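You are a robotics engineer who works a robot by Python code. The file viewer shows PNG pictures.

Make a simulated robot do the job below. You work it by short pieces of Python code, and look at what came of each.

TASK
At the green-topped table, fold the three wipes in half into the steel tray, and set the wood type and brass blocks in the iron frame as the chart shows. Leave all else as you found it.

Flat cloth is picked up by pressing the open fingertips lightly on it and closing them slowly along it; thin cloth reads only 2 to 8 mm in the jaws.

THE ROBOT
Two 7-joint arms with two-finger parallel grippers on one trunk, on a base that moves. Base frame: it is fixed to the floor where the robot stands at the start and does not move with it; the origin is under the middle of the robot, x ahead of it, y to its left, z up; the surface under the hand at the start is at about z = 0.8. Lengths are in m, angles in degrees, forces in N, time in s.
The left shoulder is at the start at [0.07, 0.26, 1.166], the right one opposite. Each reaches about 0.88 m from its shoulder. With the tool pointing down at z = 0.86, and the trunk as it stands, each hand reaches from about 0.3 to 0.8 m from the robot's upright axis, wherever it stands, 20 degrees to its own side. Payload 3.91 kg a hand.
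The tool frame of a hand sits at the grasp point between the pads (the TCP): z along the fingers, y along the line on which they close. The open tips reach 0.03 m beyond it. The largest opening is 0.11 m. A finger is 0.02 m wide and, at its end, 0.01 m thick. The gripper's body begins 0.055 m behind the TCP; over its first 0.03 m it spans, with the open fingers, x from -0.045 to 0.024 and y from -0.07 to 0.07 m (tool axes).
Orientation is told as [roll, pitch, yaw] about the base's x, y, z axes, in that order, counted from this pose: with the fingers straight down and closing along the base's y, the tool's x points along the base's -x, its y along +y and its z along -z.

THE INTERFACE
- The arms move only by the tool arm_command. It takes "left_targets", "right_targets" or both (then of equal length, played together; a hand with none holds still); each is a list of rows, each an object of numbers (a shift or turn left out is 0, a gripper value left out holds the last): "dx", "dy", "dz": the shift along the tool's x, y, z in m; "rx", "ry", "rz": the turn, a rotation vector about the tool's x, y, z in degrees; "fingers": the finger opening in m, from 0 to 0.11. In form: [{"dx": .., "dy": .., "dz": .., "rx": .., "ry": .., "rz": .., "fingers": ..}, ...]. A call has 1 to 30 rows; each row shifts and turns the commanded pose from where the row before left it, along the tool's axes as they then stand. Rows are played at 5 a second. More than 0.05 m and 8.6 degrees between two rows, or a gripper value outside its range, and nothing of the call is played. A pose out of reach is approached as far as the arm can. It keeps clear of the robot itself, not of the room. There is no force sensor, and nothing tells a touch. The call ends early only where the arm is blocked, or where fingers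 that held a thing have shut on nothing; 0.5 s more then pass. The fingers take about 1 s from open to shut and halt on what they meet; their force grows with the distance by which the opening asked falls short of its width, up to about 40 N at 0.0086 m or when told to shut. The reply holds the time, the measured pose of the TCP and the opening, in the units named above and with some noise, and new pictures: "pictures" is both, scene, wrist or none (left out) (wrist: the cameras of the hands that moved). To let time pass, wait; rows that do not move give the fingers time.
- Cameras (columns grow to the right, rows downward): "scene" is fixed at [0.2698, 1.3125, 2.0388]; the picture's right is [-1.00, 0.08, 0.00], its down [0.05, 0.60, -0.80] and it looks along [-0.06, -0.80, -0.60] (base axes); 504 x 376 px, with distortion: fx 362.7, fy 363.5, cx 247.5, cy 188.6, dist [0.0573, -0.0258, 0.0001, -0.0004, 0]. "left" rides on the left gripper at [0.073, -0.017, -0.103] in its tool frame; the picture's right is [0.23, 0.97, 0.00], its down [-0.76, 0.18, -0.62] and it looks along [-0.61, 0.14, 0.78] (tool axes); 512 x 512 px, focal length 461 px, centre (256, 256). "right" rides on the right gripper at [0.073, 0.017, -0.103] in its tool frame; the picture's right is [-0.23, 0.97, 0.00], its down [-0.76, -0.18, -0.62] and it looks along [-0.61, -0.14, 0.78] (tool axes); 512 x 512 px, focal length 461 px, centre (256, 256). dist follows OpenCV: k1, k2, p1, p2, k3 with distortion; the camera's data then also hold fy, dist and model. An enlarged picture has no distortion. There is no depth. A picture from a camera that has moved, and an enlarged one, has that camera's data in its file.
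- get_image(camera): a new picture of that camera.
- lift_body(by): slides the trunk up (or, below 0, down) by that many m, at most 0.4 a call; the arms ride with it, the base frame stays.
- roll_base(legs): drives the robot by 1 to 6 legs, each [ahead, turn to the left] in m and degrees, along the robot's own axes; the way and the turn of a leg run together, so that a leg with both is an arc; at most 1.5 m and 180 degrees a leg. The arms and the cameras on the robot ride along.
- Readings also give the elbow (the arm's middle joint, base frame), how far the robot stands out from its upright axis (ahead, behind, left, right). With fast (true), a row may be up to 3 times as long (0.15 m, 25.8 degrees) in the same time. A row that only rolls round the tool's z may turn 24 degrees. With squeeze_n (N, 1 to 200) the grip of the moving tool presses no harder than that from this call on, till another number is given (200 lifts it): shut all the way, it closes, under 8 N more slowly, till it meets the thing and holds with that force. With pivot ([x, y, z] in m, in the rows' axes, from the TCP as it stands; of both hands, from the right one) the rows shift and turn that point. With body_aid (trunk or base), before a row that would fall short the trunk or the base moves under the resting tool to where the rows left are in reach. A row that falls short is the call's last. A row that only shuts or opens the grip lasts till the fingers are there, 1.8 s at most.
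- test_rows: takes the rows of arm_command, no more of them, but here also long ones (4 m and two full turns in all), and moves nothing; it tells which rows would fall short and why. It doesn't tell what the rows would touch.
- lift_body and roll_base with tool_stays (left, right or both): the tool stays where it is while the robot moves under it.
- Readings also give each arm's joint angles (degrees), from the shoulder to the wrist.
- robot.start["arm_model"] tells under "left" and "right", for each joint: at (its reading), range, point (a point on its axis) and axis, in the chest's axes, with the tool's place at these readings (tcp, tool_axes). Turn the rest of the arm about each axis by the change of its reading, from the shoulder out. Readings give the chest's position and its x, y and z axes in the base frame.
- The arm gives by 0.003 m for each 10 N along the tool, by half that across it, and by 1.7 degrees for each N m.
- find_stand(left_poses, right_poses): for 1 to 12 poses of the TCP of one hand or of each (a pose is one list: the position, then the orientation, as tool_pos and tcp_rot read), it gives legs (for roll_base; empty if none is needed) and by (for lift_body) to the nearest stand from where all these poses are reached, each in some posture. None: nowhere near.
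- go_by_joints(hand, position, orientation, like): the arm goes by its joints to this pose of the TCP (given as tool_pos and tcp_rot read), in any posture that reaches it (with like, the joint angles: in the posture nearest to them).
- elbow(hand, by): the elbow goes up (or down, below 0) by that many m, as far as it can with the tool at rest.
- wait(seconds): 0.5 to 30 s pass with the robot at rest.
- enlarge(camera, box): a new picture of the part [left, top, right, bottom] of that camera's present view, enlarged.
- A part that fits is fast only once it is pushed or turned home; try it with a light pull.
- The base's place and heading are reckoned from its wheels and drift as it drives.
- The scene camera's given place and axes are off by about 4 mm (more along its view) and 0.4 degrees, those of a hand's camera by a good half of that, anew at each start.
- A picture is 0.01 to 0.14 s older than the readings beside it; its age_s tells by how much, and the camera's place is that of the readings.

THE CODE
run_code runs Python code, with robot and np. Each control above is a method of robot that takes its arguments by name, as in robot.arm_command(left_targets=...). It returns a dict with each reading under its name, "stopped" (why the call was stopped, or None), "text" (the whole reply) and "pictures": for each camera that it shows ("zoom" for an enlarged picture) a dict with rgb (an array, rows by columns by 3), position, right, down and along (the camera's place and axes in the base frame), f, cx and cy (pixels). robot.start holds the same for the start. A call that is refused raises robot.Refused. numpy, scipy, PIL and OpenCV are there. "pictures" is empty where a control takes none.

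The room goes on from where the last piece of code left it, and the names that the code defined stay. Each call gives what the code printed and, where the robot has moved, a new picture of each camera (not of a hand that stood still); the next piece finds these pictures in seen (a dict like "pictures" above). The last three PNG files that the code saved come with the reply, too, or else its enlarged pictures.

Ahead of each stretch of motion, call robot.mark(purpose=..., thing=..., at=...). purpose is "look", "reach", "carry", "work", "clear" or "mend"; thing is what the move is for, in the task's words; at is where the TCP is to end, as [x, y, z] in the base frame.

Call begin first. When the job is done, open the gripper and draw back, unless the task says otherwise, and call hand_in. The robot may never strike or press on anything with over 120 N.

Request:
begin()

```text
The code runs in /workdir/runs/start0.
clock: 0.0
left_tool_pos: [0.4373, 0.4068, 1.0274]
left_tcp_rot: [0.0, 0.1, 0.1]
left_width: 0.1101
left_joint angles: [-35.7, 130.8, 34.4, 118.9, -66.0, 23.6, 148.1]
left_elbow: [0.243, 0.535, 1.363]
right_tool_pos: [0.3571, -0.4031, 0.9423]
right_tcp_rot: [0.1, 0.1, 0.0]
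right_width: 0.1101
right_joint angles: [127.4, 65.0, -129.2, 136.6, -76.1, 7.1, 157.2]
right_elbow: [0.226, -0.593, 1.261]
trunk travel left (down, up): [-0.676, 0.264]
robot x, y, heading: [-0.0001, -0.0007, 0.1]
stands out: [0.49, 0.28, 0.62, 0.67]
chest position: [0.0002, -0.0, 1.166]
chest axes: [[1.0, 0.0, -0.0001], [0.0, 1.0, 0.0], [0.0001, 0.0, 1.0]]
at 0 s; pictures: scene, right, left
```

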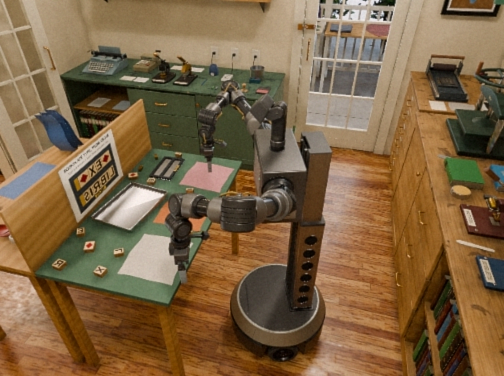

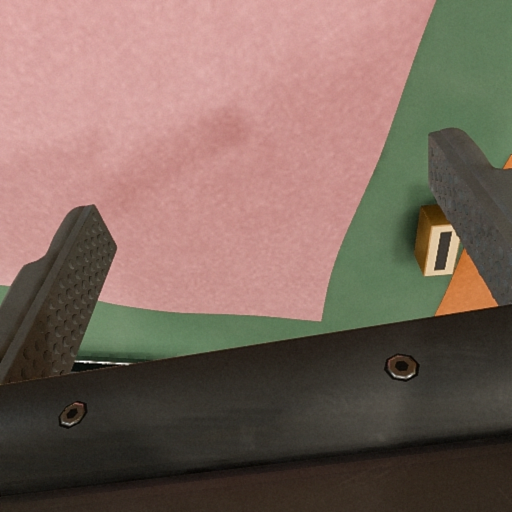

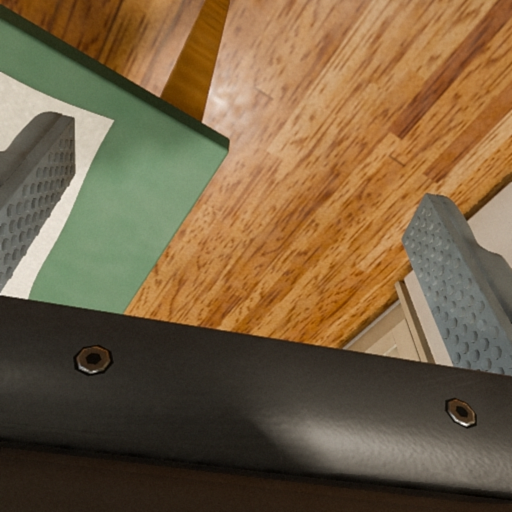

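```python
import numpy as np, cv2
from PIL import Image
print(robot.start.keys())
print(robot.start['arm_model'])
for k,v in robot.start['pictures'].items():
    print(k,{a:b for a,b in v.items() if a!='rgb'})
z=robot.enlarge(camera='scene',box=[20,120,260,320])
print({a:b for a,b in z['pictures']['zoom'].items() if a!='rgb'}, z['pictures']['zoom']['rgb'].shape)
z=robot.enlarge(camera='scene',box=[50,130,134,222])
z=robot.enlarge(camera='scene',box=[120,140,204,202])
```

```text
dict_keys(['stopped', 'text', 'clock', 'left_tool_pos', 'left_tcp_rot', 'left_width', 'left_joint angles', 'left_elbow', 'right_tool_pos', 'right_tcp_rot', 'right_width', 'right_joint angles', 'right_elbow', 'trunk travel left (down, up)', 'robot x, y, heading', 'stands out', 'chest position', 'chest axes', 'pictures', 'arm_model'])
{'left': {'at': [-35.66, 130.8, 34.39, 118.88, -65.98, 23.64, 148.14], 'range': [[-66.0, 170.0], [-23.0, 147.0], [-147.0, 147.0], [2.0, 144.0], [-84.0, 84.0], [-115.0, 115.0], [-172.0, 172.0]], 'point': [[0.0698, 0.1878, 0.0001], [0.0698, 0.2602, 0.0001], [0.1131, 0.3461, 0.0604], [0.2425, 0.5352, 0.1969], [0.4108, 0.3904, 0.1226], [0.4371, 0.4068, 0.0516], [0.4371, 0.4068, -0.0034]], 'axis': [[0.0, -1.0, 0.0], [0.8126, 0.0, -0.5828], [-0.3808, -0.757, -0.531], [0.0949, 0.5392, -0.8368], [-0.7777, -0.4846, -0.4004], [-0.529, 0.8486, 0.0005], [0.0007, -0.0001, 1.0]], 'slides': [False, False, False, False, False, False, False], 'tcp': [0.437, 0.4068, -0.1384], 'tool_axes': [[-1.0, -0.0013, 0.0007], [-0.0013, 1.0, 0.0001], [-0.0007, 0.0001, -1.0]]}, 'right': {'at': [127.38, 64.96, -129.16, 136.55, -76.05, 7.09, 157.2], 'range': [[-66.0, 170.0], [-23.0, 147.0], [-147.0, 147.0], [2.0, 144.0], [-84.0, 84.0], [-115.0, 115.0], [-172.0, 172.0]], 'point': [[0.0698, -0.1878, 0.0001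], [0.0698, -0.2601, 0.0001], [0.108, -0.363, 0.0293], [0.2263, -0.5928, 0.095], [0.3483, -0.3997, 0.0435], [0.357, -0.4033, -0.0335], [0.357, -0.4032, -0.0885]], 'axis': [[0.0, -1.0, 0.0], [0.6071, 0.0, -0.7946], [0.3363, -0.906, 0.257], [-0.0161, 0.2673, 0.9635], [0.9149, -0.3848, 0.122], [0.3876, 0.9218, 0.0009], [-0.0009, 0.0014, -1.0]], 'slides': [False, False, False, False, False, False, False], 'tcp': [0.3569, -0.403, -0.2235], 'tool_axes': [[-1.0, 0.0001, 0.0009], [0.0001, 1.0, 0.0014], [-0.0009, 0.0014, -1.0]]}}
scene {'position': array([0.2698, 1.3125, 2.0388]), 'right': array([-0.9969,  0.0788,  0.    ]), 'down': array([ 0.0475,  0.6008, -0.798 ]), 'along': array([-0.0628, -0.7955, -0.6027]), 'f': 362.7, 'cx': 247.5, 'cy': 188.6, 'fy': 363.5, 'dist': array([ 0.0573, -0.0258,  0.0001, -0.0004,  0.    ]), 'model': 'radial', 'age_s': 0.086}
right {'position': array([ 0.2841, -0.3867,  1.0455]), 'right': array([0.2279, 0.9737, 0.0022]), 'down': array([ 0.7615, -0.1797,  0.6227]), 'along': array([ 0.6068, -0.1402, -0.7825]), 'f': 461.1, 'cx': 256.0, 'cy': 256.0, 'age_s': 0.051}
left {'position': array([0.3647, 0.3898, 1.1302]), 'right': array([-0.2277,  0.9738,  0.0012]), 'down': array([0.7615, 0.1774, 0.6234]), 'along': array([ 0.6069,  0.1428, -0.7819]), 'f': 461.1, 'cx': 256.0, 'cy': 256.0, 'age_s': 0.024}
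{'position': array([0.2698, 1.3125, 2.0388]), 'right': array([-0.9969,  0.0788,  0.    ]), 'down': array([ 0.0475,  0.6008, -0.798 ]), 'along': array([-0.0628, -0.7955, -0.6027]), 'f': 687.9, 'cx': 451.7, 'cy': 129.4, 'age_s': 0.086} (376, 504, 3)
at 0 s; pictures: 002_zoom.png, 003_zoom.png, 004_zoom.png
```

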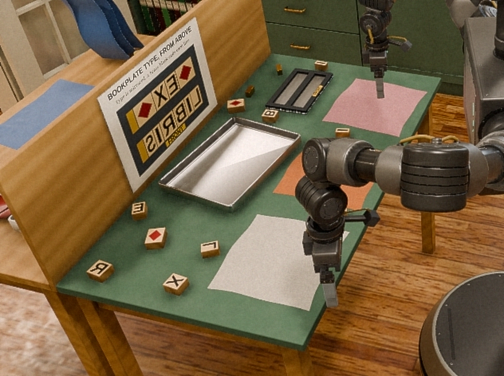

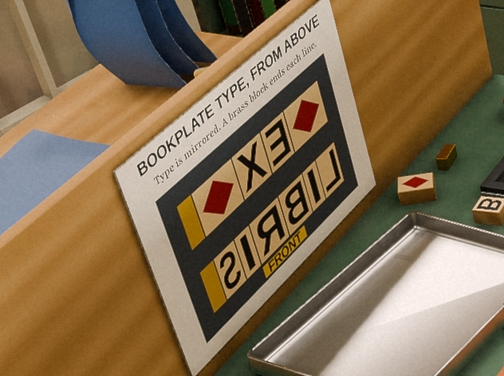

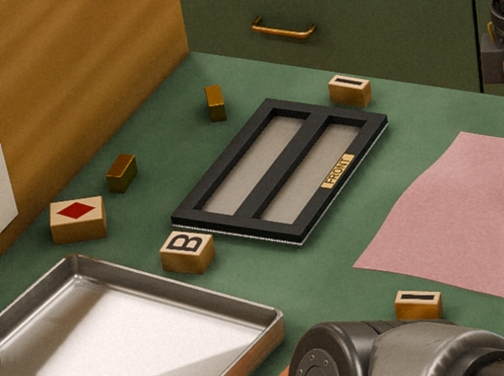

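```python
def ray(p,u,v):
    d=p['along']+p['right']*(u-p['cx'])/p['f']+p['down']*(v-p['cy'])/p.get('fy',p['f'])
    return d
def bp(p,u,v,z):
    d=ray(p,u,v); t=(z-p['position'][2])/d[2]
    return p['position']+t*d
def proj(p,X):
    X=np.asarray(X,float)-p['position']
    M=np.linalg.inv(np.stack([p['right'],p['down'],p['along']],1))
    c=X@M.T
    x=c[...,0]/c[...,2]; y=c[...,1]/c[...,2]
    if 'dist' in p:
        k=p['dist']; r2=x*x+y*y; s=1+k[0]*r2+k[1]*r2*r2
        x,y=x*s+2*k[2]*x*y+k[3]*(r2+2*x*x), y*s+k[2]*(r2+2*y*y)+2*k[3]*x*y
    return np.stack([p['cx']+p['f']*x,p['cy']+p.get('fy',p['f'])*y],-1)
def zoom(cam,box):
    return robot.enlarge(camera=cam,box=box)['pictures']['zoom']
def save(a,name,s=1):
    if s!=1: a=cv2.resize(a,None,fx=s,fy=s,interpolation=cv2.INTER_CUBIC)
    Image.fromarray(a).save(name)
Z={}
Z['a']=zoom('scene',[30,222,114,285])
Z['b']=zoom('scene',[60,140,120,225])
Z['c']=zoom('scene',[165,150,249,213])
save(Z['a']['rgb'],'a.png',2);save(Z['b']['rgb'],'b.png',2);save(Z['c']['rgb'],'c.png',2)
```

```text
at 0 s; pictures: a.png, b.png, c.png
```

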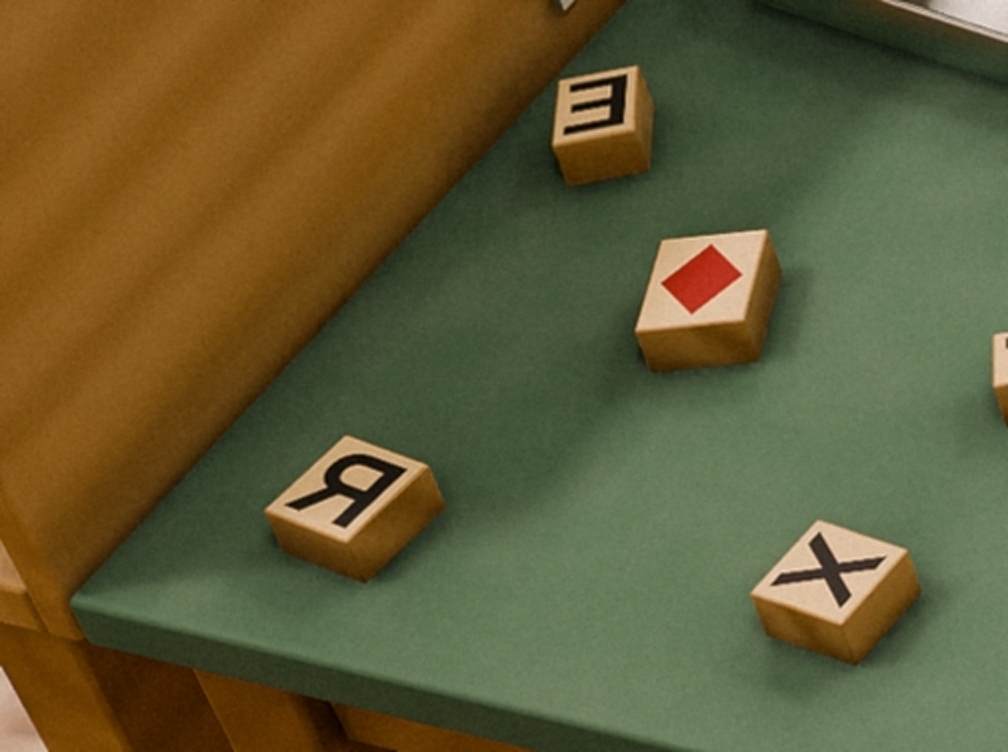

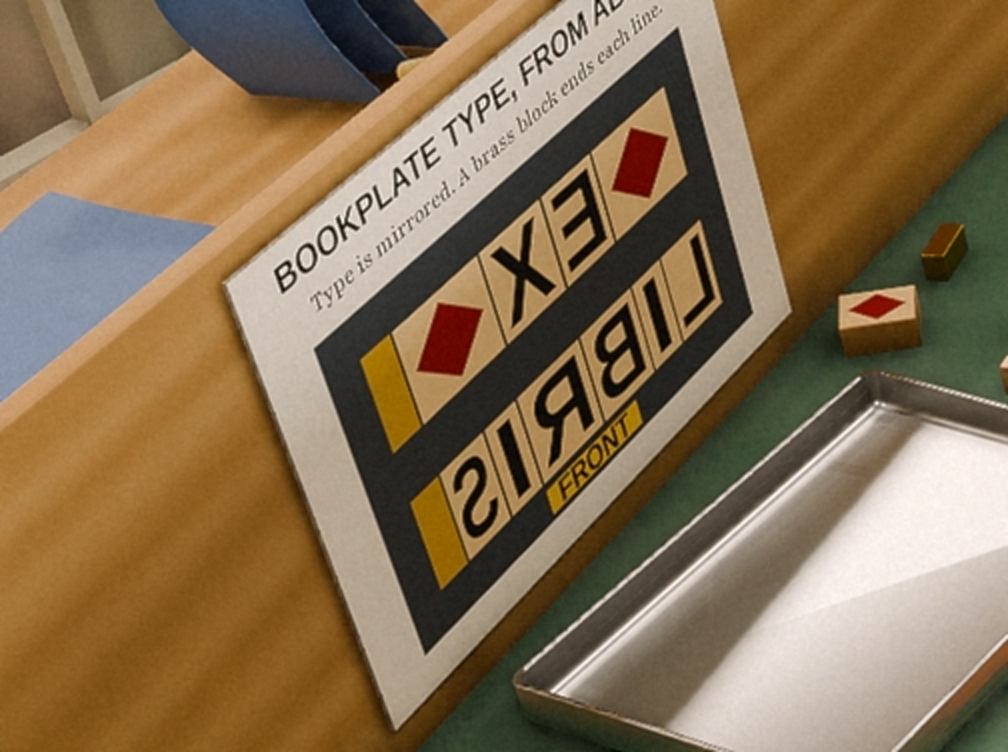

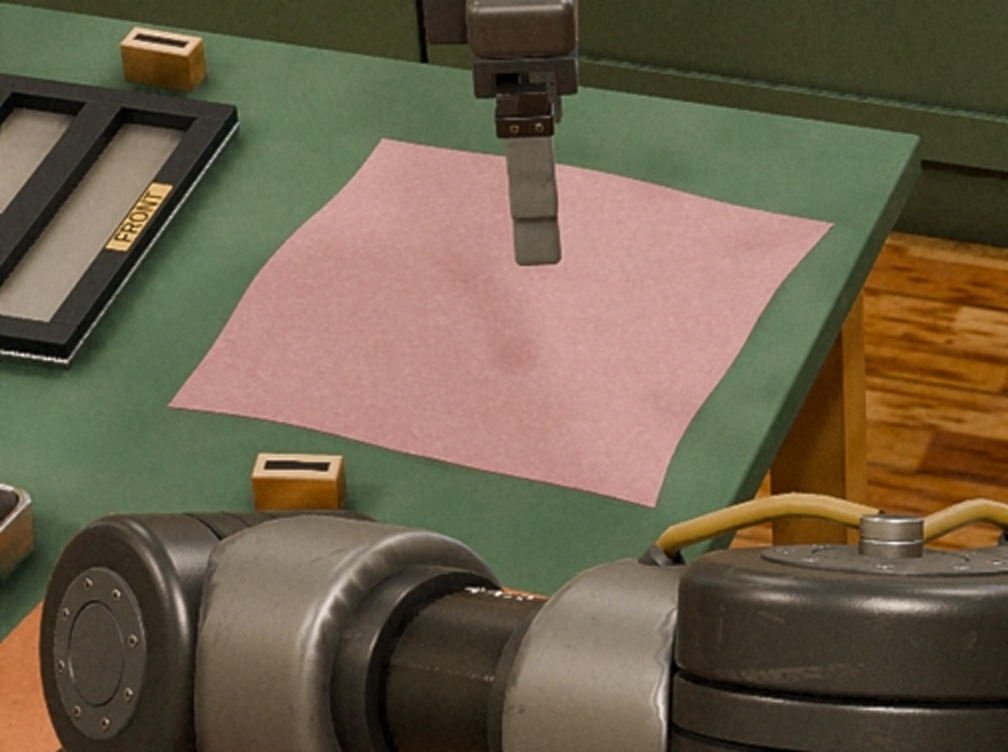

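```python
def tri(obs):
    A=np.zeros((3,3));b=np.zeros(3)
    for p,u,v in obs:
        d=ray(p,u,v);d/=np.linalg.norm(d);M=np.eye(3)-np.outer(d,d);A+=M;b+=M@p['position']
    X=np.linalg.solve(A,b)
    res=[np.round(proj(p,X)-[u,v],1) for p,u,v in obs]
    return X,res
def ortho(ps,z,xr,yr,res=0.001,grid=0.05,lab=True):
    # picture: up = +x, right = -y
    xs=np.arange(xr[1],xr[0],-res); ys=np.arange(yr[1],yr[0],-res)
    X,Y=np.meshgrid(xs,ys,indexing='ij')
    P=np.stack([X,Y,np.full_like(X,z)],-1)
    out=np.zeros(X.shape+(3,),np.uint8)
    for p in ps:
        uv=proj(p,P).astype(np.float32)
        h,w=p['rgb'].shape[:2]
        m=(uv[...,0]>=0)&(uv[...,0]<w-1)&(uv[...,1]>=0)&(uv[...,1]<h-1)&(((P-p['position'])@p['along'])>0)
        im=cv2.remap(p['rgb'],uv[...,0],uv[...,1],cv2.INTER_CUBIC)
        out[m]=im[m]
    if grid:
        o2=out.copy()
        for x in np.arange(np.ceil(xr[0]/grid)*grid,xr[1],grid):
            r=int(round((xr[1]-x)/res)); cv2.line(o2,(0,r),(out.shape[1],r),(0,255,255),1)
        for y in np.arange(np.ceil(yr[0]/grid)*grid,yr[1],grid):
            c=int(round((yr[1]-y)/res)); cv2.line(o2,(c,0),(c,out.shape[0]),(0,255,255),1)
        out=cv2.addWeighted(out,0.75,o2,0.25,0)
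        for x in np.arange(np.ceil(xr[0]/grid)*grid,xr[1],grid):
            r=int(round((xr[1]-x)/res)); cv2.putText(out,'%.2f'%x,(2,r-2),0,0.38,(255,255,0),1)
        for y in np.arange(np.ceil(yr[0]/grid)*grid,yr[1],grid):
            c=int(round((yr[1]-y)/res)); cv2.putText(out,'%.2f'%y,(c+2,12),0,0.38,(255,255,0),1)
    return out
def mosaic(x0=28,x1=250,y0=142,y1=318):
    ps=[]
    for l in range(x0,x1,76):
        for t in range(y0,y1,56):
            ps.append(zoom('scene',[l,t,l+84,t+63]))
    return ps
M0=mosaic()
R0=robot.start['pictures']['right'];L0=robot.start['pictures']['left']
print(tri([(Z['c'],169/2,406/2),(R0,322,321)]))
o=ortho(M0,0.8,(0.15,1.1),(-0.8,0.7),0.001)
save(o,'o.png')
```

```text
(array([ 0.5322721 , -0.39337141,  0.80799666]), [array([-3.8, -4.2]), array([ 1.7, -7.2])])
at 0 s; pictures: o.png
```

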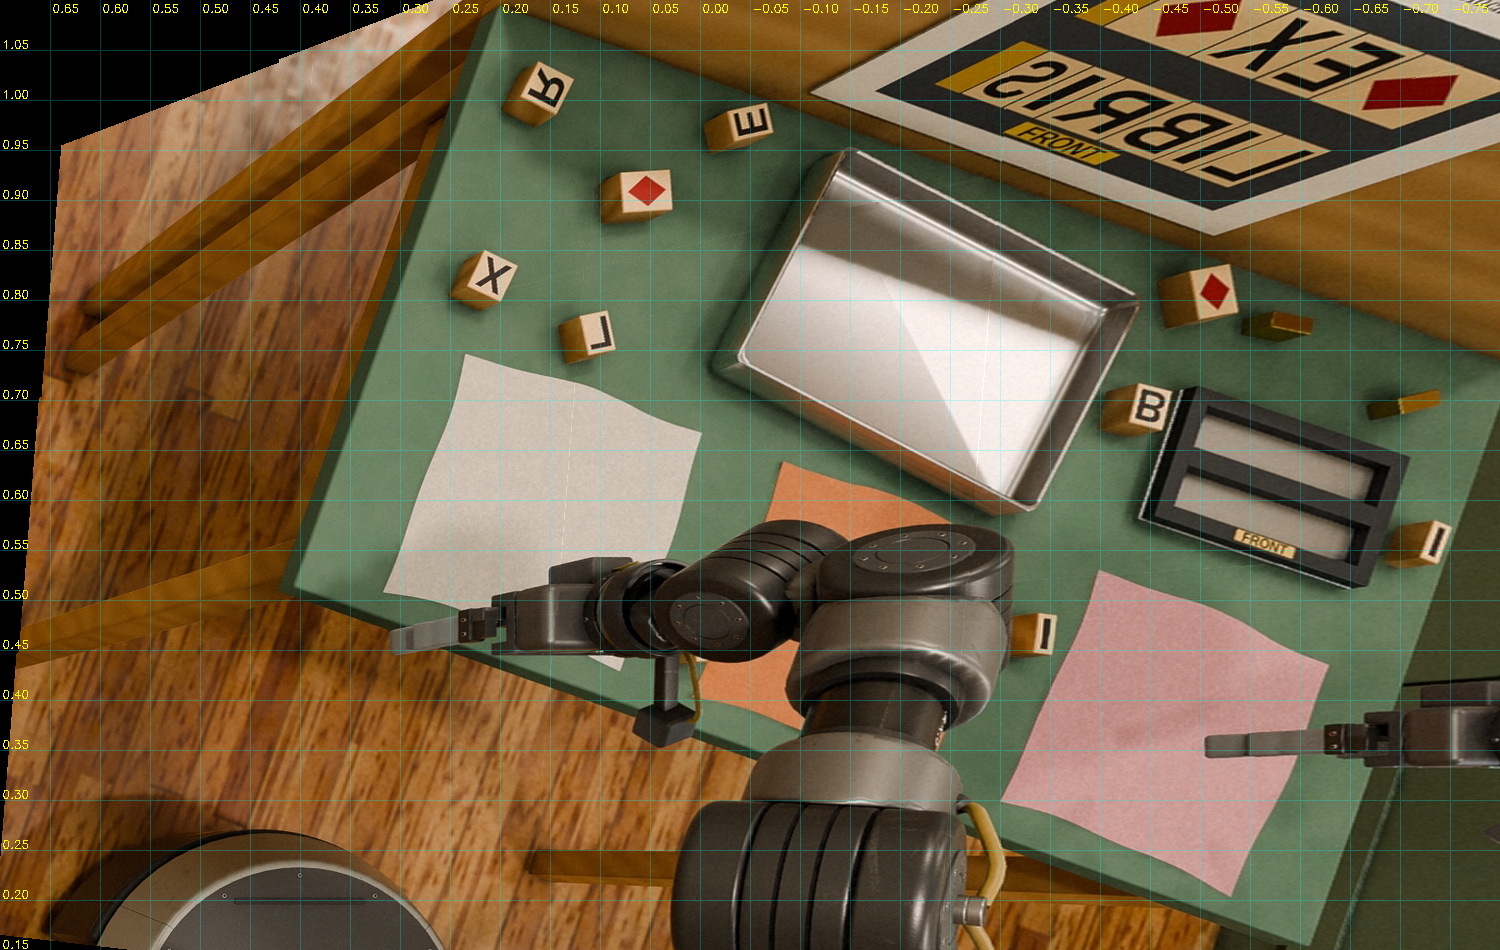

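```python
zb=Z['b']['rgb']
src=np.float32([[314,348],[680,28],[753,313],[425,655]])/2
W,H=900,560
Hm=cv2.getPerspectiveTransform(src,np.float32([[100,200],[100+W,200],[100+W,200+H],[100,200+H]]))
z1=zoom('scene',[56,130,140,193]); z2=zoom('scene',[56,165,140,228])
save(cv2.warpPerspective(zb,Hm,(1100,850),flags=cv2.INTER_CUBIC),'chart.png')
Z['d']=zoom('scene',[140,200,224,263]); save(Z['d']['rgb'],'d.png',2)
Z['e']=zoom('scene',[140,145,196,187]); save(Z['e']['rgb'],'e.png',2)
```

```text
at 0 s; pictures: chart.png, d.png, e.png
```

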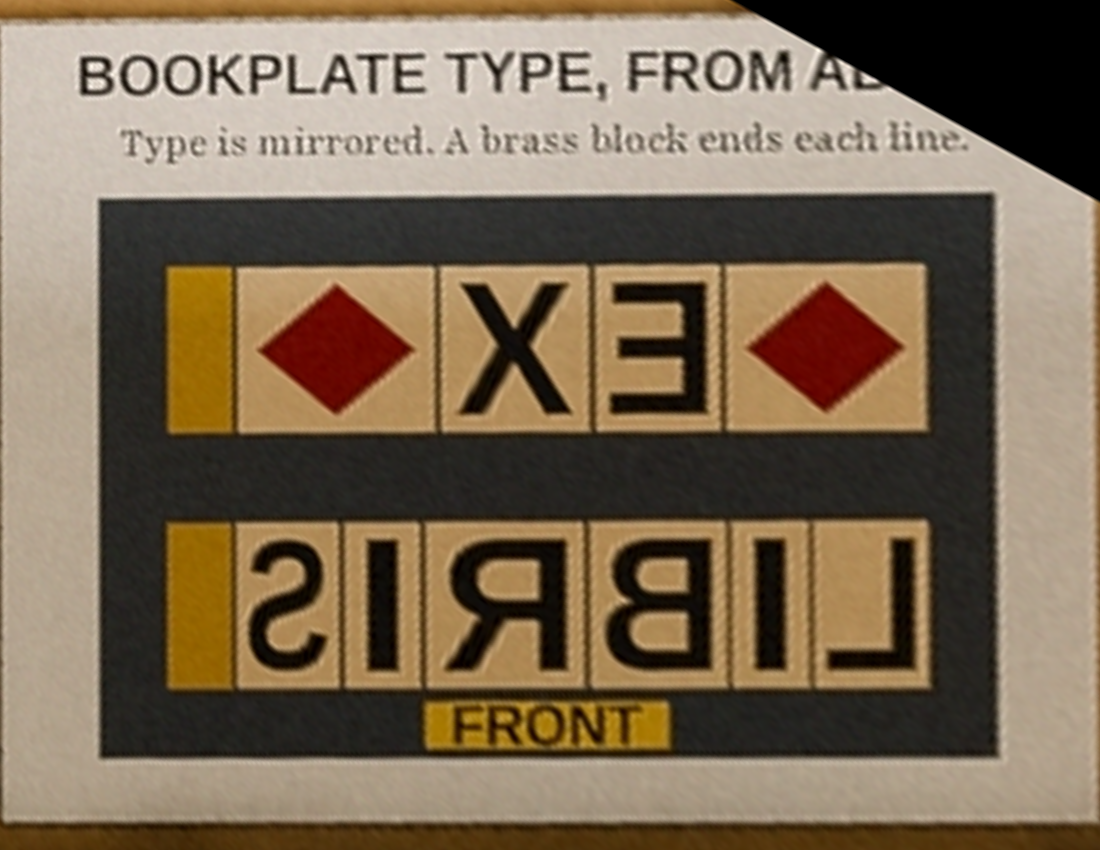

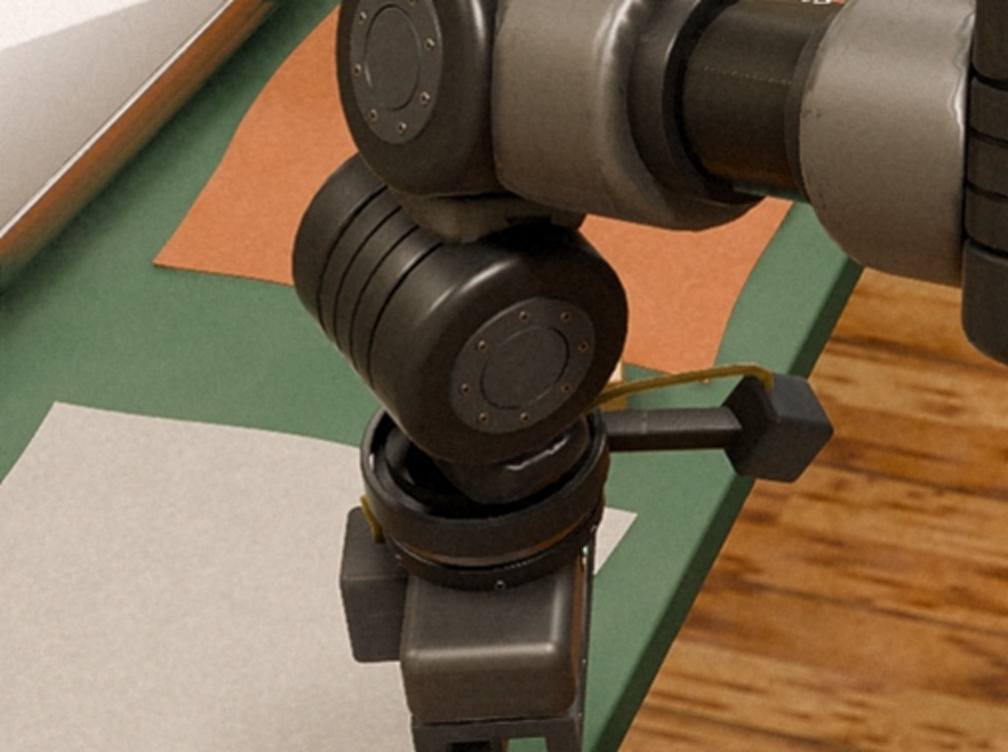

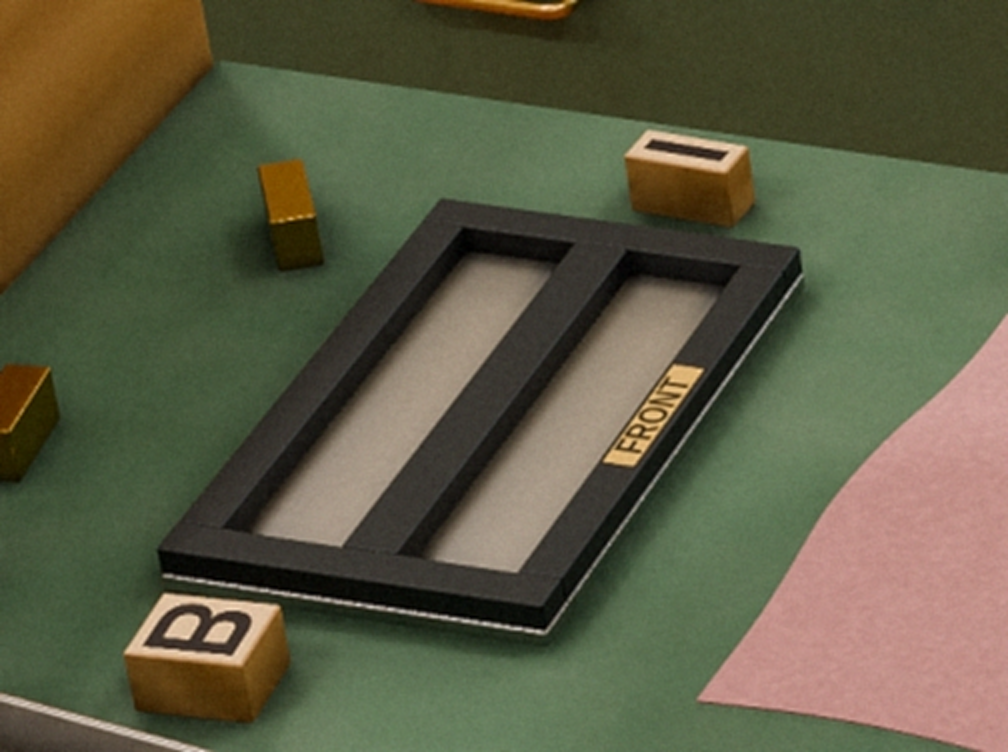

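```python
from scipy.spatial.transform import Rotation as Rot, Slerp
from scipy.optimize import least_squares
AM=robot.start['arm_model']
R00=np.diag([-1.,1,-1])
def rpy2R(r): return Rot.from_euler('xyz',r,degrees=True).as_matrix()@R00
def R2rpy(R): return Rot.from_matrix(R@R00.T).as_euler('xyz',degrees=True)
def rod(a,t):
    K=np.array([[0,-a[2],a[1]],[a[2],0,-a[0]],[-a[1],a[0],0]])
    return np.eye(3)+np.sin(t)*K+(1-np.cos(t))*K@K
for h in AM:
    m=AM[h]; m['A']=np.array(m['axis']);m['A']/=np.linalg.norm(m['A'],axis=1)[:,None];m['P']=np.array(m['point']);m['rg']=np.array(m['range'])
def fk(h,q,full=False):
    m=AM[h];R=np.eye(3);t=np.zeros(3);pts=[];ax=[]
    for i in range(7):
        pts.append(R@m['P'][i]+t);ax.append(R@m['A'][i])
        Ri=rod(m['A'][i],np.radians(q[i]-m['at'][i]))
        t=t+R@(m['P'][i]-Ri@m['P'][i]);R=R@Ri
    p=R@np.array(m['tcp'])+t;Rt=R@np.array(m['tool_axes']).T
    return (p,Rt,np.array(pts),np.array(ax)) if full else (p,Rt)
def ik(h,p,R,q0,it=60,marg=2):
    q=np.array(q0,float);rg=AM[h]['rg'];lo=rg[:,0]+marg;hi=rg[:,1]-marg
    for k in range(it):
        pp,RR,pts,ax=fk(h,q,True)
        e=np.r_[p-pp,0.2*Rot.from_matrix(R@RR.T).as_rotvec()]
        if np.linalg.norm(e)<2e-4: break
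        J=np.r_[np.cross(ax,pp-pts).T,0.2*ax.T]
        w=np.ones(7)
        for _ in range(3):
            Jw=J*w
            dq=np.degrees(w*(Jw.T@np.linalg.solve(Jw@Jw.T+1e-4*np.eye(6),e)))
            bad=((q<=lo+1e-6)&(dq<0))|((q>=hi-1e-6)&(dq>0))
            if not bad.any(): break
            w[bad]=0
        s=min(1,15/max(1e-9,abs(dq).max()))
        q=np.clip(q+s*dq,lo,hi)
    return q,np.linalg.norm(e)
print(fk('left',robot.start['left_joint angles']))
def opx(c,r,xr=(0.15,1.1),yr=(-0.8,0.7),res=0.001): return np.array([xr[1]-r*res,yr[1]-c*res])
for n,(c,r) in dict(tl=(294,586),tr=(1313,946),bl=(497,15)).items(): print(n,opx(c,r))
# table height from more matches
print(tri([(Z['c'],655/2,507/2),(R0,437,0)]))
print(tri([(Z['c'],264/2,453/2),(R0,457,222)]))
za=zoom('scene',[110,250,194,313]); save(za['rgb'],'a.png',2)
zt=zoom('scene',[86,176,170,239]); save(zt['rgb'],'b.png',2)
```

```text
(array([ 0.43690063,  0.40685576, -0.13865841]), array([[-1.00000050e+00, -3.56036851e-04, -1.03073833e-03],
       [-3.56695515e-04,  1.00000054e+00,  7.07574232e-04],
       [ 1.03061700e-03,  7.07031969e-04, -9.99999468e-01]]))
tl [0.514 0.406]
tr [ 0.154 -0.613]
bl [1.085 0.203]
(array([ 0.32061833, -0.3100967 ,  0.79842581]), [array([-24.2,  -4.6]), array([  4.5, -58.9])])
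(array([ 0.46840399, -0.30914428,  0.82692147]), [array([9.5, 6.2]), array([-2.6, 17.6])])
at 0 s; pictures: a.png, b.png
```

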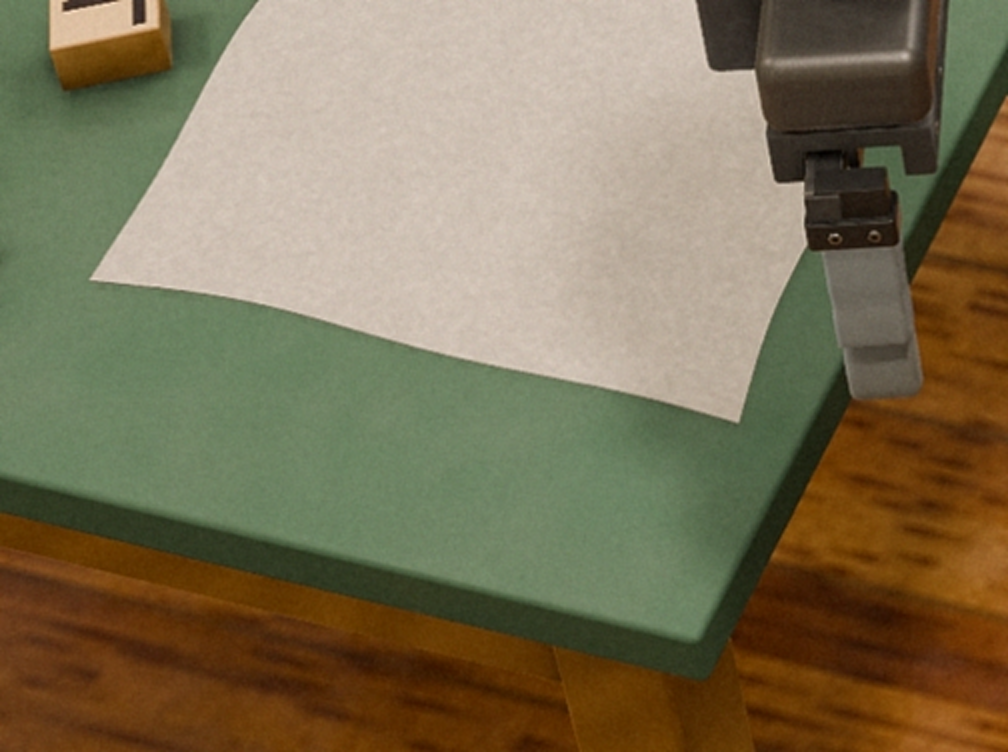

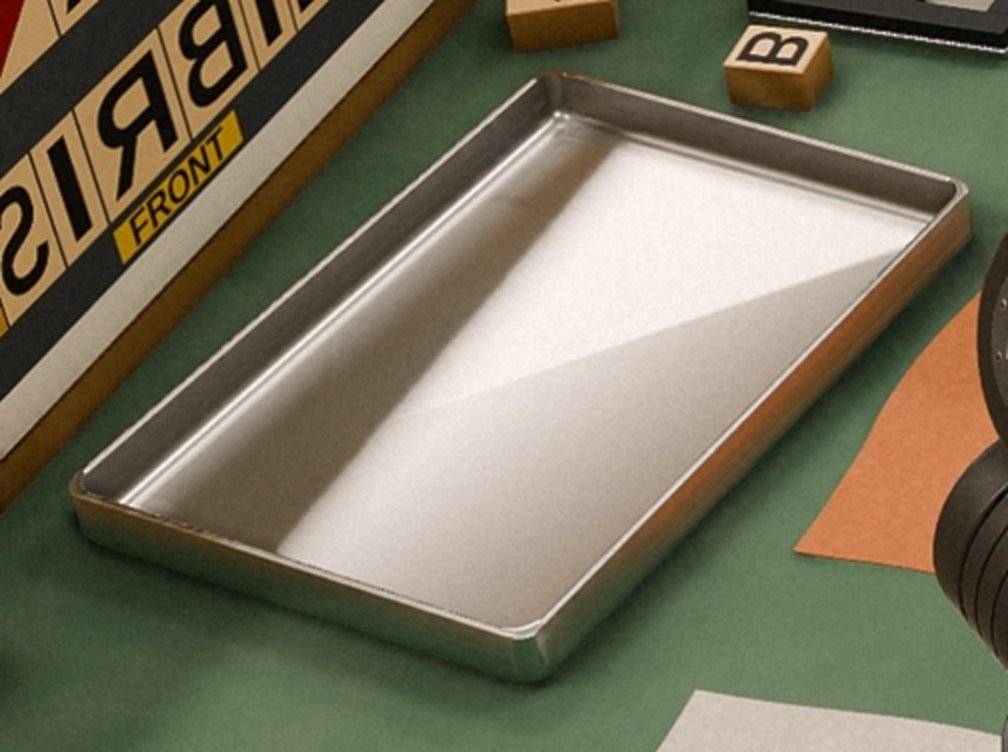

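```python
for zt_ in (0.79,0.80,0.81):
    print(zt_)
    print(' pink corner',bp(Z['c'],169/2,406/2,zt_).round(4),bp(R0,322,321,zt_).round(4))
    print(' white corner',bp(za,739/2,422/2,zt_).round(4),bp(L0,113,121,zt_).round(4))
    print(' table corner',bp(za,703/2,641/2,zt_).round(4),bp(L0,229,143,zt_).round(4))
# finger tips in the scene
for h,zz in (('left',za),('right',Z['c'])):
    p=np.array(robot.start[h+'_tool_pos'])
    pts=[p+[sx*0.01,sy*0.06,-0.03] for sy in(1,-1) for sx in (1,-1)]
    print(h,(proj(zz,np.array(pts))*2).round(0))
save(np.hstack([ortho([R0],0.8,(0.25,0.6),(-0.6,-0.2),0.0006),ortho(M0,0.8,(0.25,0.6),(-0.6,-0.2),0.0006)]),'a.png')
save(np.hstack([ortho([L0],0.8,(0.4,0.75),(0.15,0.5),0.0006),ortho(M0,0.8,(0.4,0.75),(0.15,0.5),0.0006)]),'b.png')
```

```text
0.79
 pink corner [ 0.532 -0.411  0.79 ] [ 0.5589 -0.3963  0.79  ]
 white corner [0.5096 0.3095 0.79  ] [0.525  0.3153 0.79  ]
 table corner [0.5139 0.3995 0.79  ] [0.5225 0.4052 0.79  ]
0.8
 pink corner [ 0.5299 -0.3972  0.8   ] [ 0.5481 -0.3959  0.8   ]
 white corner [0.5077 0.3175 0.8   ] [0.5203 0.3175 0.8   ]
 table corner [0.5119 0.4068 0.8   ] [0.5179 0.4047 0.8   ]
0.81
 pink corner [ 0.5278 -0.3834  0.81  ] [ 0.5374 -0.3956  0.81  ]
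 white corner [0.5058 0.3255 0.81  ] [0.5156 0.3197 0.81  ]
 table corner [0.51   0.4142 0.81  ] [0.5132 0.4043 0.81  ]
left [[819. 392.]
 [887. 387.]
 [846.  87.]
 [909.  83.]]
right [[491. 262.]
 [535. 260.]
 [494. 121.]
 [536. 119.]]
at 0 s; pictures: a.png, b.png
```

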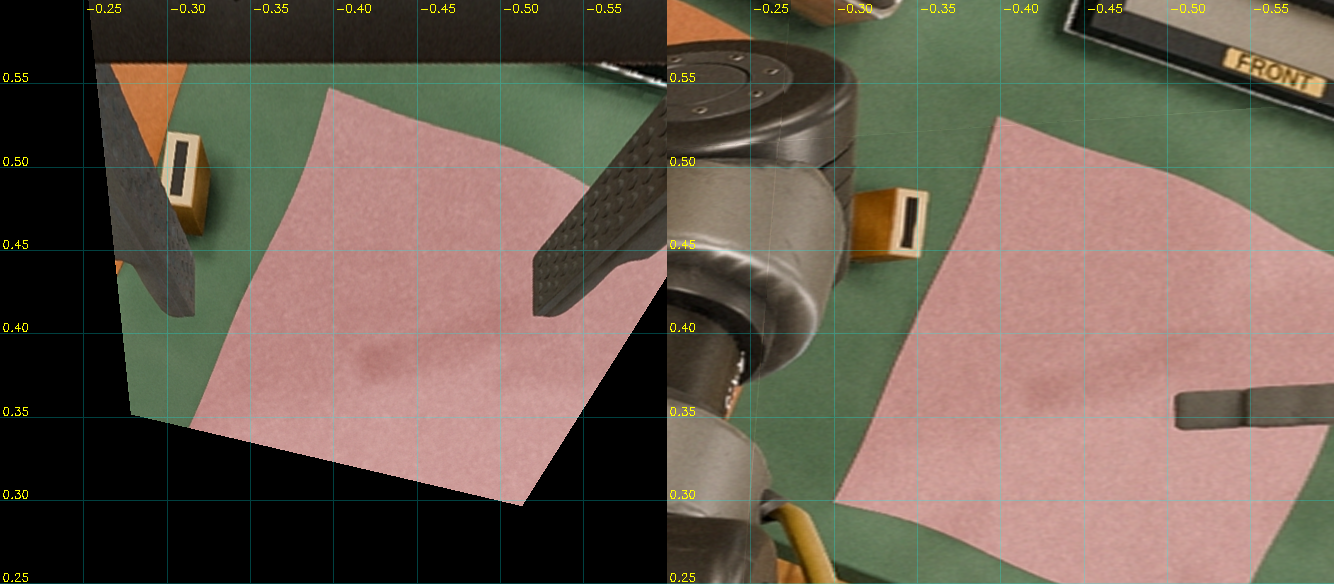

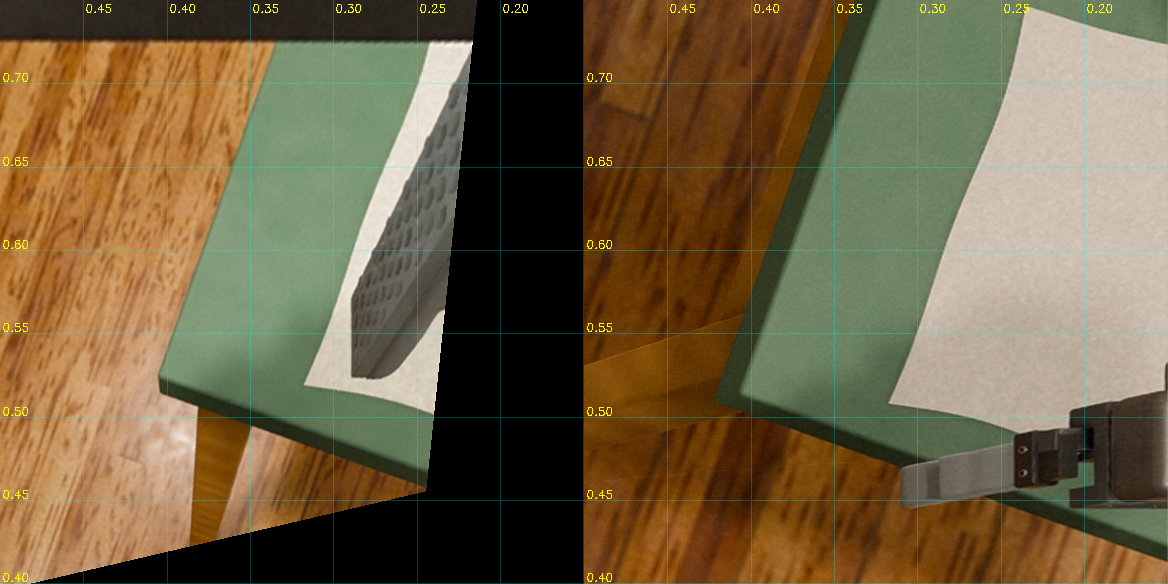

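```python
S0=robot.start['pictures']['scene']
def corr(p,c):
    # c: 3 shift (camera axes, m), 3 turn (camera axes, rad)
    q=dict(p);M=np.stack([p['right'],p['down'],p['along']],1)
    U,_,Vt=np.linalg.svd(M);M=U@Vt
    q['position']=p['position']+M@c[:3]
    M2=M@Rot.from_rotvec(c[3:6]).as_matrix()
    q['right'],q['down'],q['along']=M2.T
    return q
pl=np.array(robot.start['left_tool_pos']);pr=np.array(robot.start['right_tool_pos'])
def res(x):
    cs,cl,cr,zt_=x[:6],x[6:12],x[12:18],x[18]
    r=[]
    r+=list((proj(corr(za,cs),pl+[0,0.062,-0.03])*2-[886,396])/5)
    r+=list((proj(corr(Z['c'],cs),pr+[0,0.062,-0.03])*2-[538,265])/4)
    r+=list((bp(corr(Z['c'],cs),169/2,406/2,zt_+.001)-bp(corr(R0,cr),322,321,zt_+.001))[:2]/0.001)
    r+=list((bp(corr(za,cs),739/2,422/2,zt_+.001)-bp(corr(L0,cl),113,121,zt_+.001))[:2]/0.001)
    r+=list((bp(corr(za,cs),703/2,641/2,zt_)-bp(corr(L0,cl),229,150,zt_))[:2]/0.003)
    r+=list(cs/np.r_[.003,.003,.006,[np.radians(.3)]*3])+list(cl/np.r_[.0015,.0015,.003,[np.radians(.2)]*3])+list(cr/np.r_[.0015,.0015,.003,[np.radians(.2)]*3])
    return np.array(r)
s=least_squares(res,np.r_[np.zeros(18),0.8],x_scale=0.001)
print(s.x.round(4),s.fun.round(1)); cov=np.linalg.inv(s.jac.T@s.jac);print(np.sqrt(np.diag(cov)).round(4))
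CS=s.x[:6];ZT=s.x[18]
def sb(p,u,v,z,k=2): return bp(corr(p,CS),u/k,v/k,z)
for zz in (0.82,0.825,0.83):
    print(zz,[sb(zt,u,v,zz)[:2].round(3) for u,v in [(62,492),(548,66),(976,180),(537,645)]])
print('tray bottom corner',sb(zt,538,688,ZT))
print('pink',[sb(Z['c'],u,v,ZT)[:2].round(3) for u,v in [(169,406),(383,139),(833,224),(655,507)]])
print('white',sb(za,90,279,ZT),sb(Z['d'],54,402,ZT),sb(Z['d'],636,513,ZT),sb(za,739,422,ZT))
print('orange',sb(Z['d'],153,264,ZT),sb(Z['d'],708,383,ZT))
o=ortho([corr(p,CS) for p in M0],ZT,(0.15,1.1),(-0.8,0.7),0.001);save(o,'o.png')
```

```text
[-1.30e-03 -0.00e+00 -6.00e-04  2.00e-04 -5.50e-03  2.80e-03  3.00e-04
 -0.00e+00  0.00e+00  0.00e+00  6.00e-04  2.00e-04 -0.00e+00 -5.00e-04
  3.00e-04  1.00e-03 -1.00e-04 -1.00e-04  8.03e-01] [-0.2  0.2  0.4  0.2 -0.2  0.  -0.1 -0.   0.1  0.4 -0.4 -0.  -0.1  0.
 -1.   0.5  0.2 -0.   0.   0.   0.2  0.1 -0.  -0.3  0.1  0.3 -0.  -0. ]
[0.0027 0.0027 0.0041 0.0016 0.0016 0.0034 0.0013 0.0013 0.0027 0.0031
 0.0031 0.0034 0.0015 0.0012 0.003  0.0031 0.0034 0.0035 0.0021]
0.82 [array([ 0.958, -0.125]), array([ 0.807, -0.42 ]), array([ 0.594, -0.312]), array([ 0.741, -0.014])]
0.825 [array([ 0.955, -0.12 ]), array([ 0.805, -0.413]), array([ 0.593, -0.306]), array([ 0.739, -0.009])]
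0.83 [array([ 0.953, -0.114]), array([ 0.803, -0.406]), array([ 0.592, -0.299]), array([ 0.737, -0.003])]
tray bottom corner [ 0.74299674 -0.00693819  0.80299516]
pink [array([ 0.543, -0.397]), array([ 0.448, -0.626]), array([ 0.217, -0.527]), array([ 0.311, -0.298])]
white [0.75735212 0.23528812 0.80299516] [ 6.79243061e-01 -7.20432763e-04  8.02995158e-01] [0.44092515 0.08141556 0.80299516] [0.51837023 0.31813563 0.80299516]
orange [ 0.65000034 -0.08143602  0.80299516] [0.41480294 0.00992248 0.80299516]
at 0 s; pictures: o.png
```

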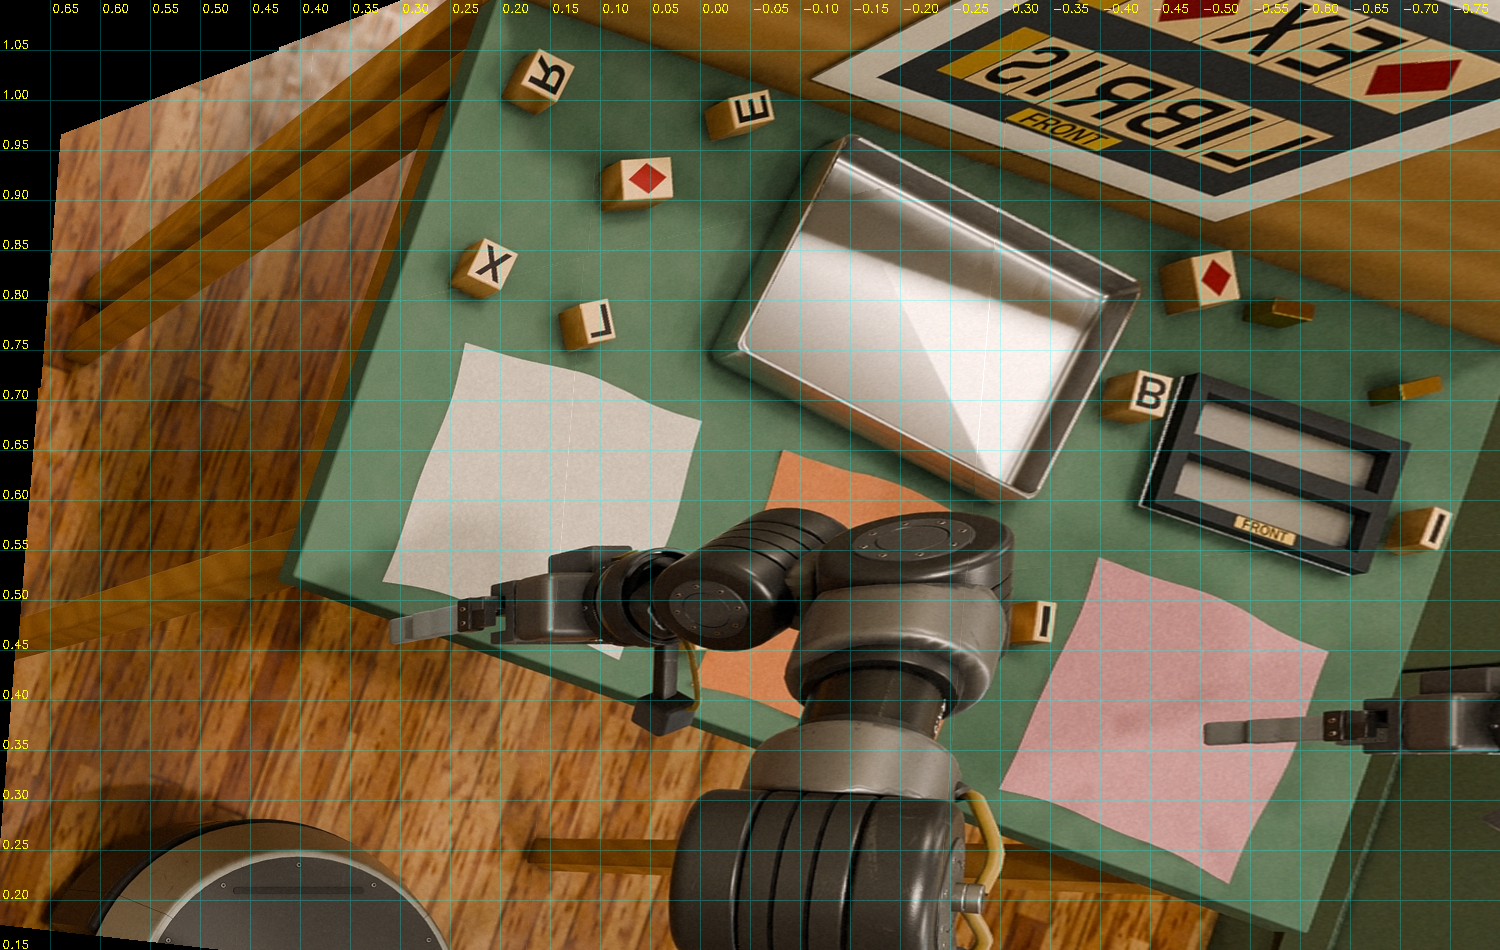

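```python
def Rz(a): return Rot.from_euler('z',a,degrees=True).as_matrix()
def down(yaw): return Rz(yaw)@R00
def e(a): return np.array([np.cos(np.radians(a)),np.sin(np.radians(a)),0])
def tochest(st,p,R):
    x,y,hd,zc=st; return Rz(-hd)@(np.array(p)-[x,y,zc]),Rz(-hd)@R
rng=np.random.default_rng(0)
def sols(h,st,p,R,n=25):
    pc,Rc=tochest(st,p,R);out=[]
    rg=AM[h]['rg']
    for i in range(n):
        q0=rg[:,0]+rng.random(7)*(rg[:,1]-rg[:,0]) if i else AM[h]['at']
        q,er=ik(h,pc,Rc,q0)
        if er<5e-4: out.append(q)
    return out
def margin(h,q): rg=AM[h]['rg'];return np.minimum(q-rg[:,0],rg[:,1]-q).min()
WP={'white':(np.array([0.599,0.1585,0.833]),-18.7),'orange':(np.array([0.487,-0.153,0.833]),-21),'pink':(np.array([0.380,-0.462,0.833]),-22.8),'trayfar':(np.array([0.772,-0.209,0.96])+0.06*e(-27),-27),'traynear':(np.array([0.772,-0.209,0.845])-0.06*e(-27),-27)}
import time
t=time.time()
st=(0.14,-0.04,-19,1.166)
for n,(c,ps) in WP.items():
    for h,sg in(('left',1),('right',-1)):
        S=sols(h,st,c+sg*0.085*e(ps+90),down(ps-90*sg),30)
        S.sort(key=lambda q:-margin(h,q))
        print(n,h,len(S))
        for q in S[:3]: print('    ',q.round(0),fk(h,q,True)[2][3].round(2))
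print(time.time()-t)
```

```text
white left 14
     [100.  -8. 121. 126.  60.  -8.  67.] [0.45 0.24 0.05]
     [-56. 129.  15. 126. -40.  -7.  58.] [0.29 0.55 0.11]
     [-54. 137.   4. 127. -28.  -6.  59.] [0.31 0.52 0.14]
white right 0
orange left 5
     [ 103.    5. -124.  126.  -55.   -7.  112.] [0.44 0.27 0.07]
     [ 106.    3. -129.  126.  -50.   -7.  113.] [0.44 0.25 0.09]
     [  94.   10. -111.  125.  -71.   -9.  111.] [0.45 0.3  0.01]
orange right 4
     [ 101.    4. -120.  125.  -60.   -7.  118.] [ 0.45 -0.26  0.05]
     [  91.    9. -107.  125.  -76.   -9.  117.] [ 0.45 -0.29 -0.01]
     [  88.    9. -103.  125.  -80.   -9.  117.] [ 0.45 -0.29 -0.02]
pink left 0
pink right 15
     [ 108.   63. -133.  129.  -64.  -10.   65.] [ 0.26 -0.59  0.04]
     [-54. 138.   6. 130. -28.  -9.  66.] [ 0.32 -0.51  0.14]
     [112.  -0. 139. 130.  39.  -9.  69.] [ 0.43 -0.28  0.12]
trayfar left 3
     [ 82.  -8.   6.  14. -47. -99. -45.] [ 0.45  0.21 -0.02]
     [  85.  -17.   -4.    7.   47.  -94. -128.] [ 0.43  0.15 -0.  ]
     [ 86.  -7.   1.   5. -46. -92. -45.] [0.45 0.21 0.01]
trayfar right 3
     [  69.  -18.   -8.   42.    2. -111.  -65.] [ 0.42 -0.14 -0.1 ]
     [  69.  -18.   -7.   42.    1. -112.  -64.] [ 0.42 -0.14 -0.1 ]
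     [  77.  -21.  -16.   23.   46. -105. -103.] [ 0.42 -0.12 -0.05]
traynear left 5
     [ 105.    4. -140.   77.  -44.   25.   69.] [0.44 0.27 0.08]
     [ 106.    3. -143.   78.  -41.   26.   71.] [0.44 0.26 0.08]
     [ 88.  12. -98.  66. -82.   1.  47.] [ 0.45  0.31 -0.02]
traynear right 6
     [ 100.   -5. -127.   71.  -56.   22.   87.] [ 0.44 -0.2   0.05]
     [ 102.   -6. -131.   72.  -52.   24.   90.] [ 0.44 -0.19  0.06]
     [  89.   -2. -103.   63.  -79.    5.   73.] [ 0.45 -0.22 -0.01]
6.990750074386597
at 0 s; pictures: none, as the robot has not moved
```

```python
def rodv(a,t):
    K=np.array([[0,-a[2],a[1]],[a[2],0,-a[0]],[-a[1],a[0],0]])
    return np.eye(3)+np.sin(t)[:,None,None]*K+(1-np.cos(t))[:,None,None]*(K@K)
def fkv(h,Q):
    m=AM[h];N=len(Q);R=np.tile(np.eye(3),(N,1,1));t=np.zeros((N,3));pts=[];ax=[]
    for i in range(7):
        pts.append(R@m['P'][i]+t);ax.append(R@m['A'][i])
        Ri=rodv(m['A'][i],np.radians(Q[:,i]-m['at'][i]))
        t=t+np.einsum('nij,nj->ni',R,m['P'][i]-Ri@m['P'][i]);R=R@Ri
    return R@np.array(m['tcp'])+t,R@np.array(m['tool_axes']).T,np.stack(pts,1),np.stack(ax,1)
def ikv(h,P,R,Q0,it=50,marg=2,lo=None,hi=None):
    Q=np.array(Q0,float);rg=AM[h]['rg']
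    lo=rg[:,0]+marg if lo is None else lo;hi=rg[:,1]-marg if hi is None else hi
    for k in range(it):
        pp,RR,pts,ax=fkv(h,Q)
        E=np.c_[P-pp,0.2*Rot.from_matrix(R@RR.transpose(0,2,1)).as_rotvec()]
        J=np.concatenate([np.cross(ax,pp[:,None]-pts),0.2*ax],2).transpose(0,2,1)
        w=np.ones_like(Q)
        for _ in range(2):
            Jw=J*w[:,None,:]
            dq=np.degrees(np.einsum('nij,ni->nj',Jw,np.linalg.solve(Jw@Jw.transpose(0,2,1)+1e-4*np.eye(6),E[...,None])[...,0]))
            w[((Q<=lo+1e-6)&(dq<0))|((Q>=hi-1e-6)&(dq>0))]=0
        s=np.minimum(1,12/np.maximum(1e-9,abs(dq).max(1)))
        Q=np.clip(Q+s[:,None]*dq,lo,hi)
    return Q,np.linalg.norm(E,axis=1)
xs=np.arange(0.85,0.1,-0.05);ys=np.arange(0.4,-0.75,-0.05)
X,Y=np.meshgrid(xs,ys,indexing='ij')
for dz in (-0.15,-0.25,-0.33,-0.42,-0.5):
    P=np.c_[X.ravel(),Y.ravel(),np.full(X.size,dz)]
    ok=np.zeros(X.size,bool)
    for q0 in ([105,5,-125,100,-50,0,90],[95,0,-90,70,-70,-20,70],[108,60,-133,110,-60,-10,65],[80,-10,-100,80,-70,0,80]):
        Q,er=ikv('right',P,np.tile(down(90),(X.size,1,1)),np.tile(q0,(X.size,1)),marg=4)
        ok|=(er<1e-3)&(Q[:,2]<-40)&(Q[:,4]<0)
    print('dz',dz,'  y from +0.4 (left) to -0.7; | is y=0')
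    for x,r in zip(xs,ok.reshape(X.shape)): print('%.2f '%x+''.join(('#' if o else ('|' if abs(y)<1e-6 else '.')) for o,y in zip(r,ys)))
```

```text
dz -0.15   y from +0.4 (left) to -0.7; | is y=0
0.85 ........|..............
0.80 ........|..............
0.75 ........|..............
0.70 ........|..............
0.65 ........|#########.....
0.60 ........############...
0.55 .......##############..
0.50 ......###############..
0.45 ......#############....
0.40 ......############.....
0.35 ......######....#......
0.30 ......####.............
0.25 .......##..............
0.20 .......#|...........###
0.15 ........|..........####
dz -0.25   y from +0.4 (left) to -0.7; | is y=0
0.85 ........|..............
0.80 ........|..............
0.75 ........|..............
0.70 ........|..#####.......
0.65 ........###########....
0.60 .......##############..
0.55 .......###############.
0.50 ......#################
0.45 ......#################
0.40 ......#################
0.35 ......######....###....
0.30 .......###.............
0.25 .......##..........####
0.20 ........|..........####
0.15 ........|..........####
dz -0.33   y from +0.4 (left) to -0.7; | is y=0
0.85 ........|..............
0.80 ........|..............
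0.75 ........|..............
0.70 ........|...####.......
0.65 ........|##########....
0.60 ........#############..
0.55 .......###############.
0.50 ......#################
0.45 ......#################
0.40 ......#################
0.35 ......#################
0.30 .......####......######
0.25 .......###........#####
0.20 ........|.........#####
0.15 ........|..........####
dz -0.42   y from +0.4 (left) to -0.7; | is y=0
0.85 ........|..............
0.80 ........|..............
0.75 ........|..............
0.70 ........|..............
0.65 ........|#########.....
0.60 ........############...
0.55 .......###############.
0.50 ......#################
0.45 ......#################
0.40 ......#################
0.35 ......#################
0.30 .......################
0.25 .......#####...########
0.20 ........###......######
0.15 ........|........######
dz -0.5   y from +0.4 (left) to -0.7; | is y=0
0.85 ........|..............
0.80 ........|..............
0.75 ........|..............
0.70 ........|..............
0.65 ........|..######......
0.60 ........|##########....
0.55 .......##############..
0.50 .......###############.
0.45 ......#################
0.40 ......#################
0.35 ......#################
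0.30 ......#################
0.25 .......################
0.20 .......################
0.15 ........|##############
at 0 s; pictures: none, as the robot has not moved
```

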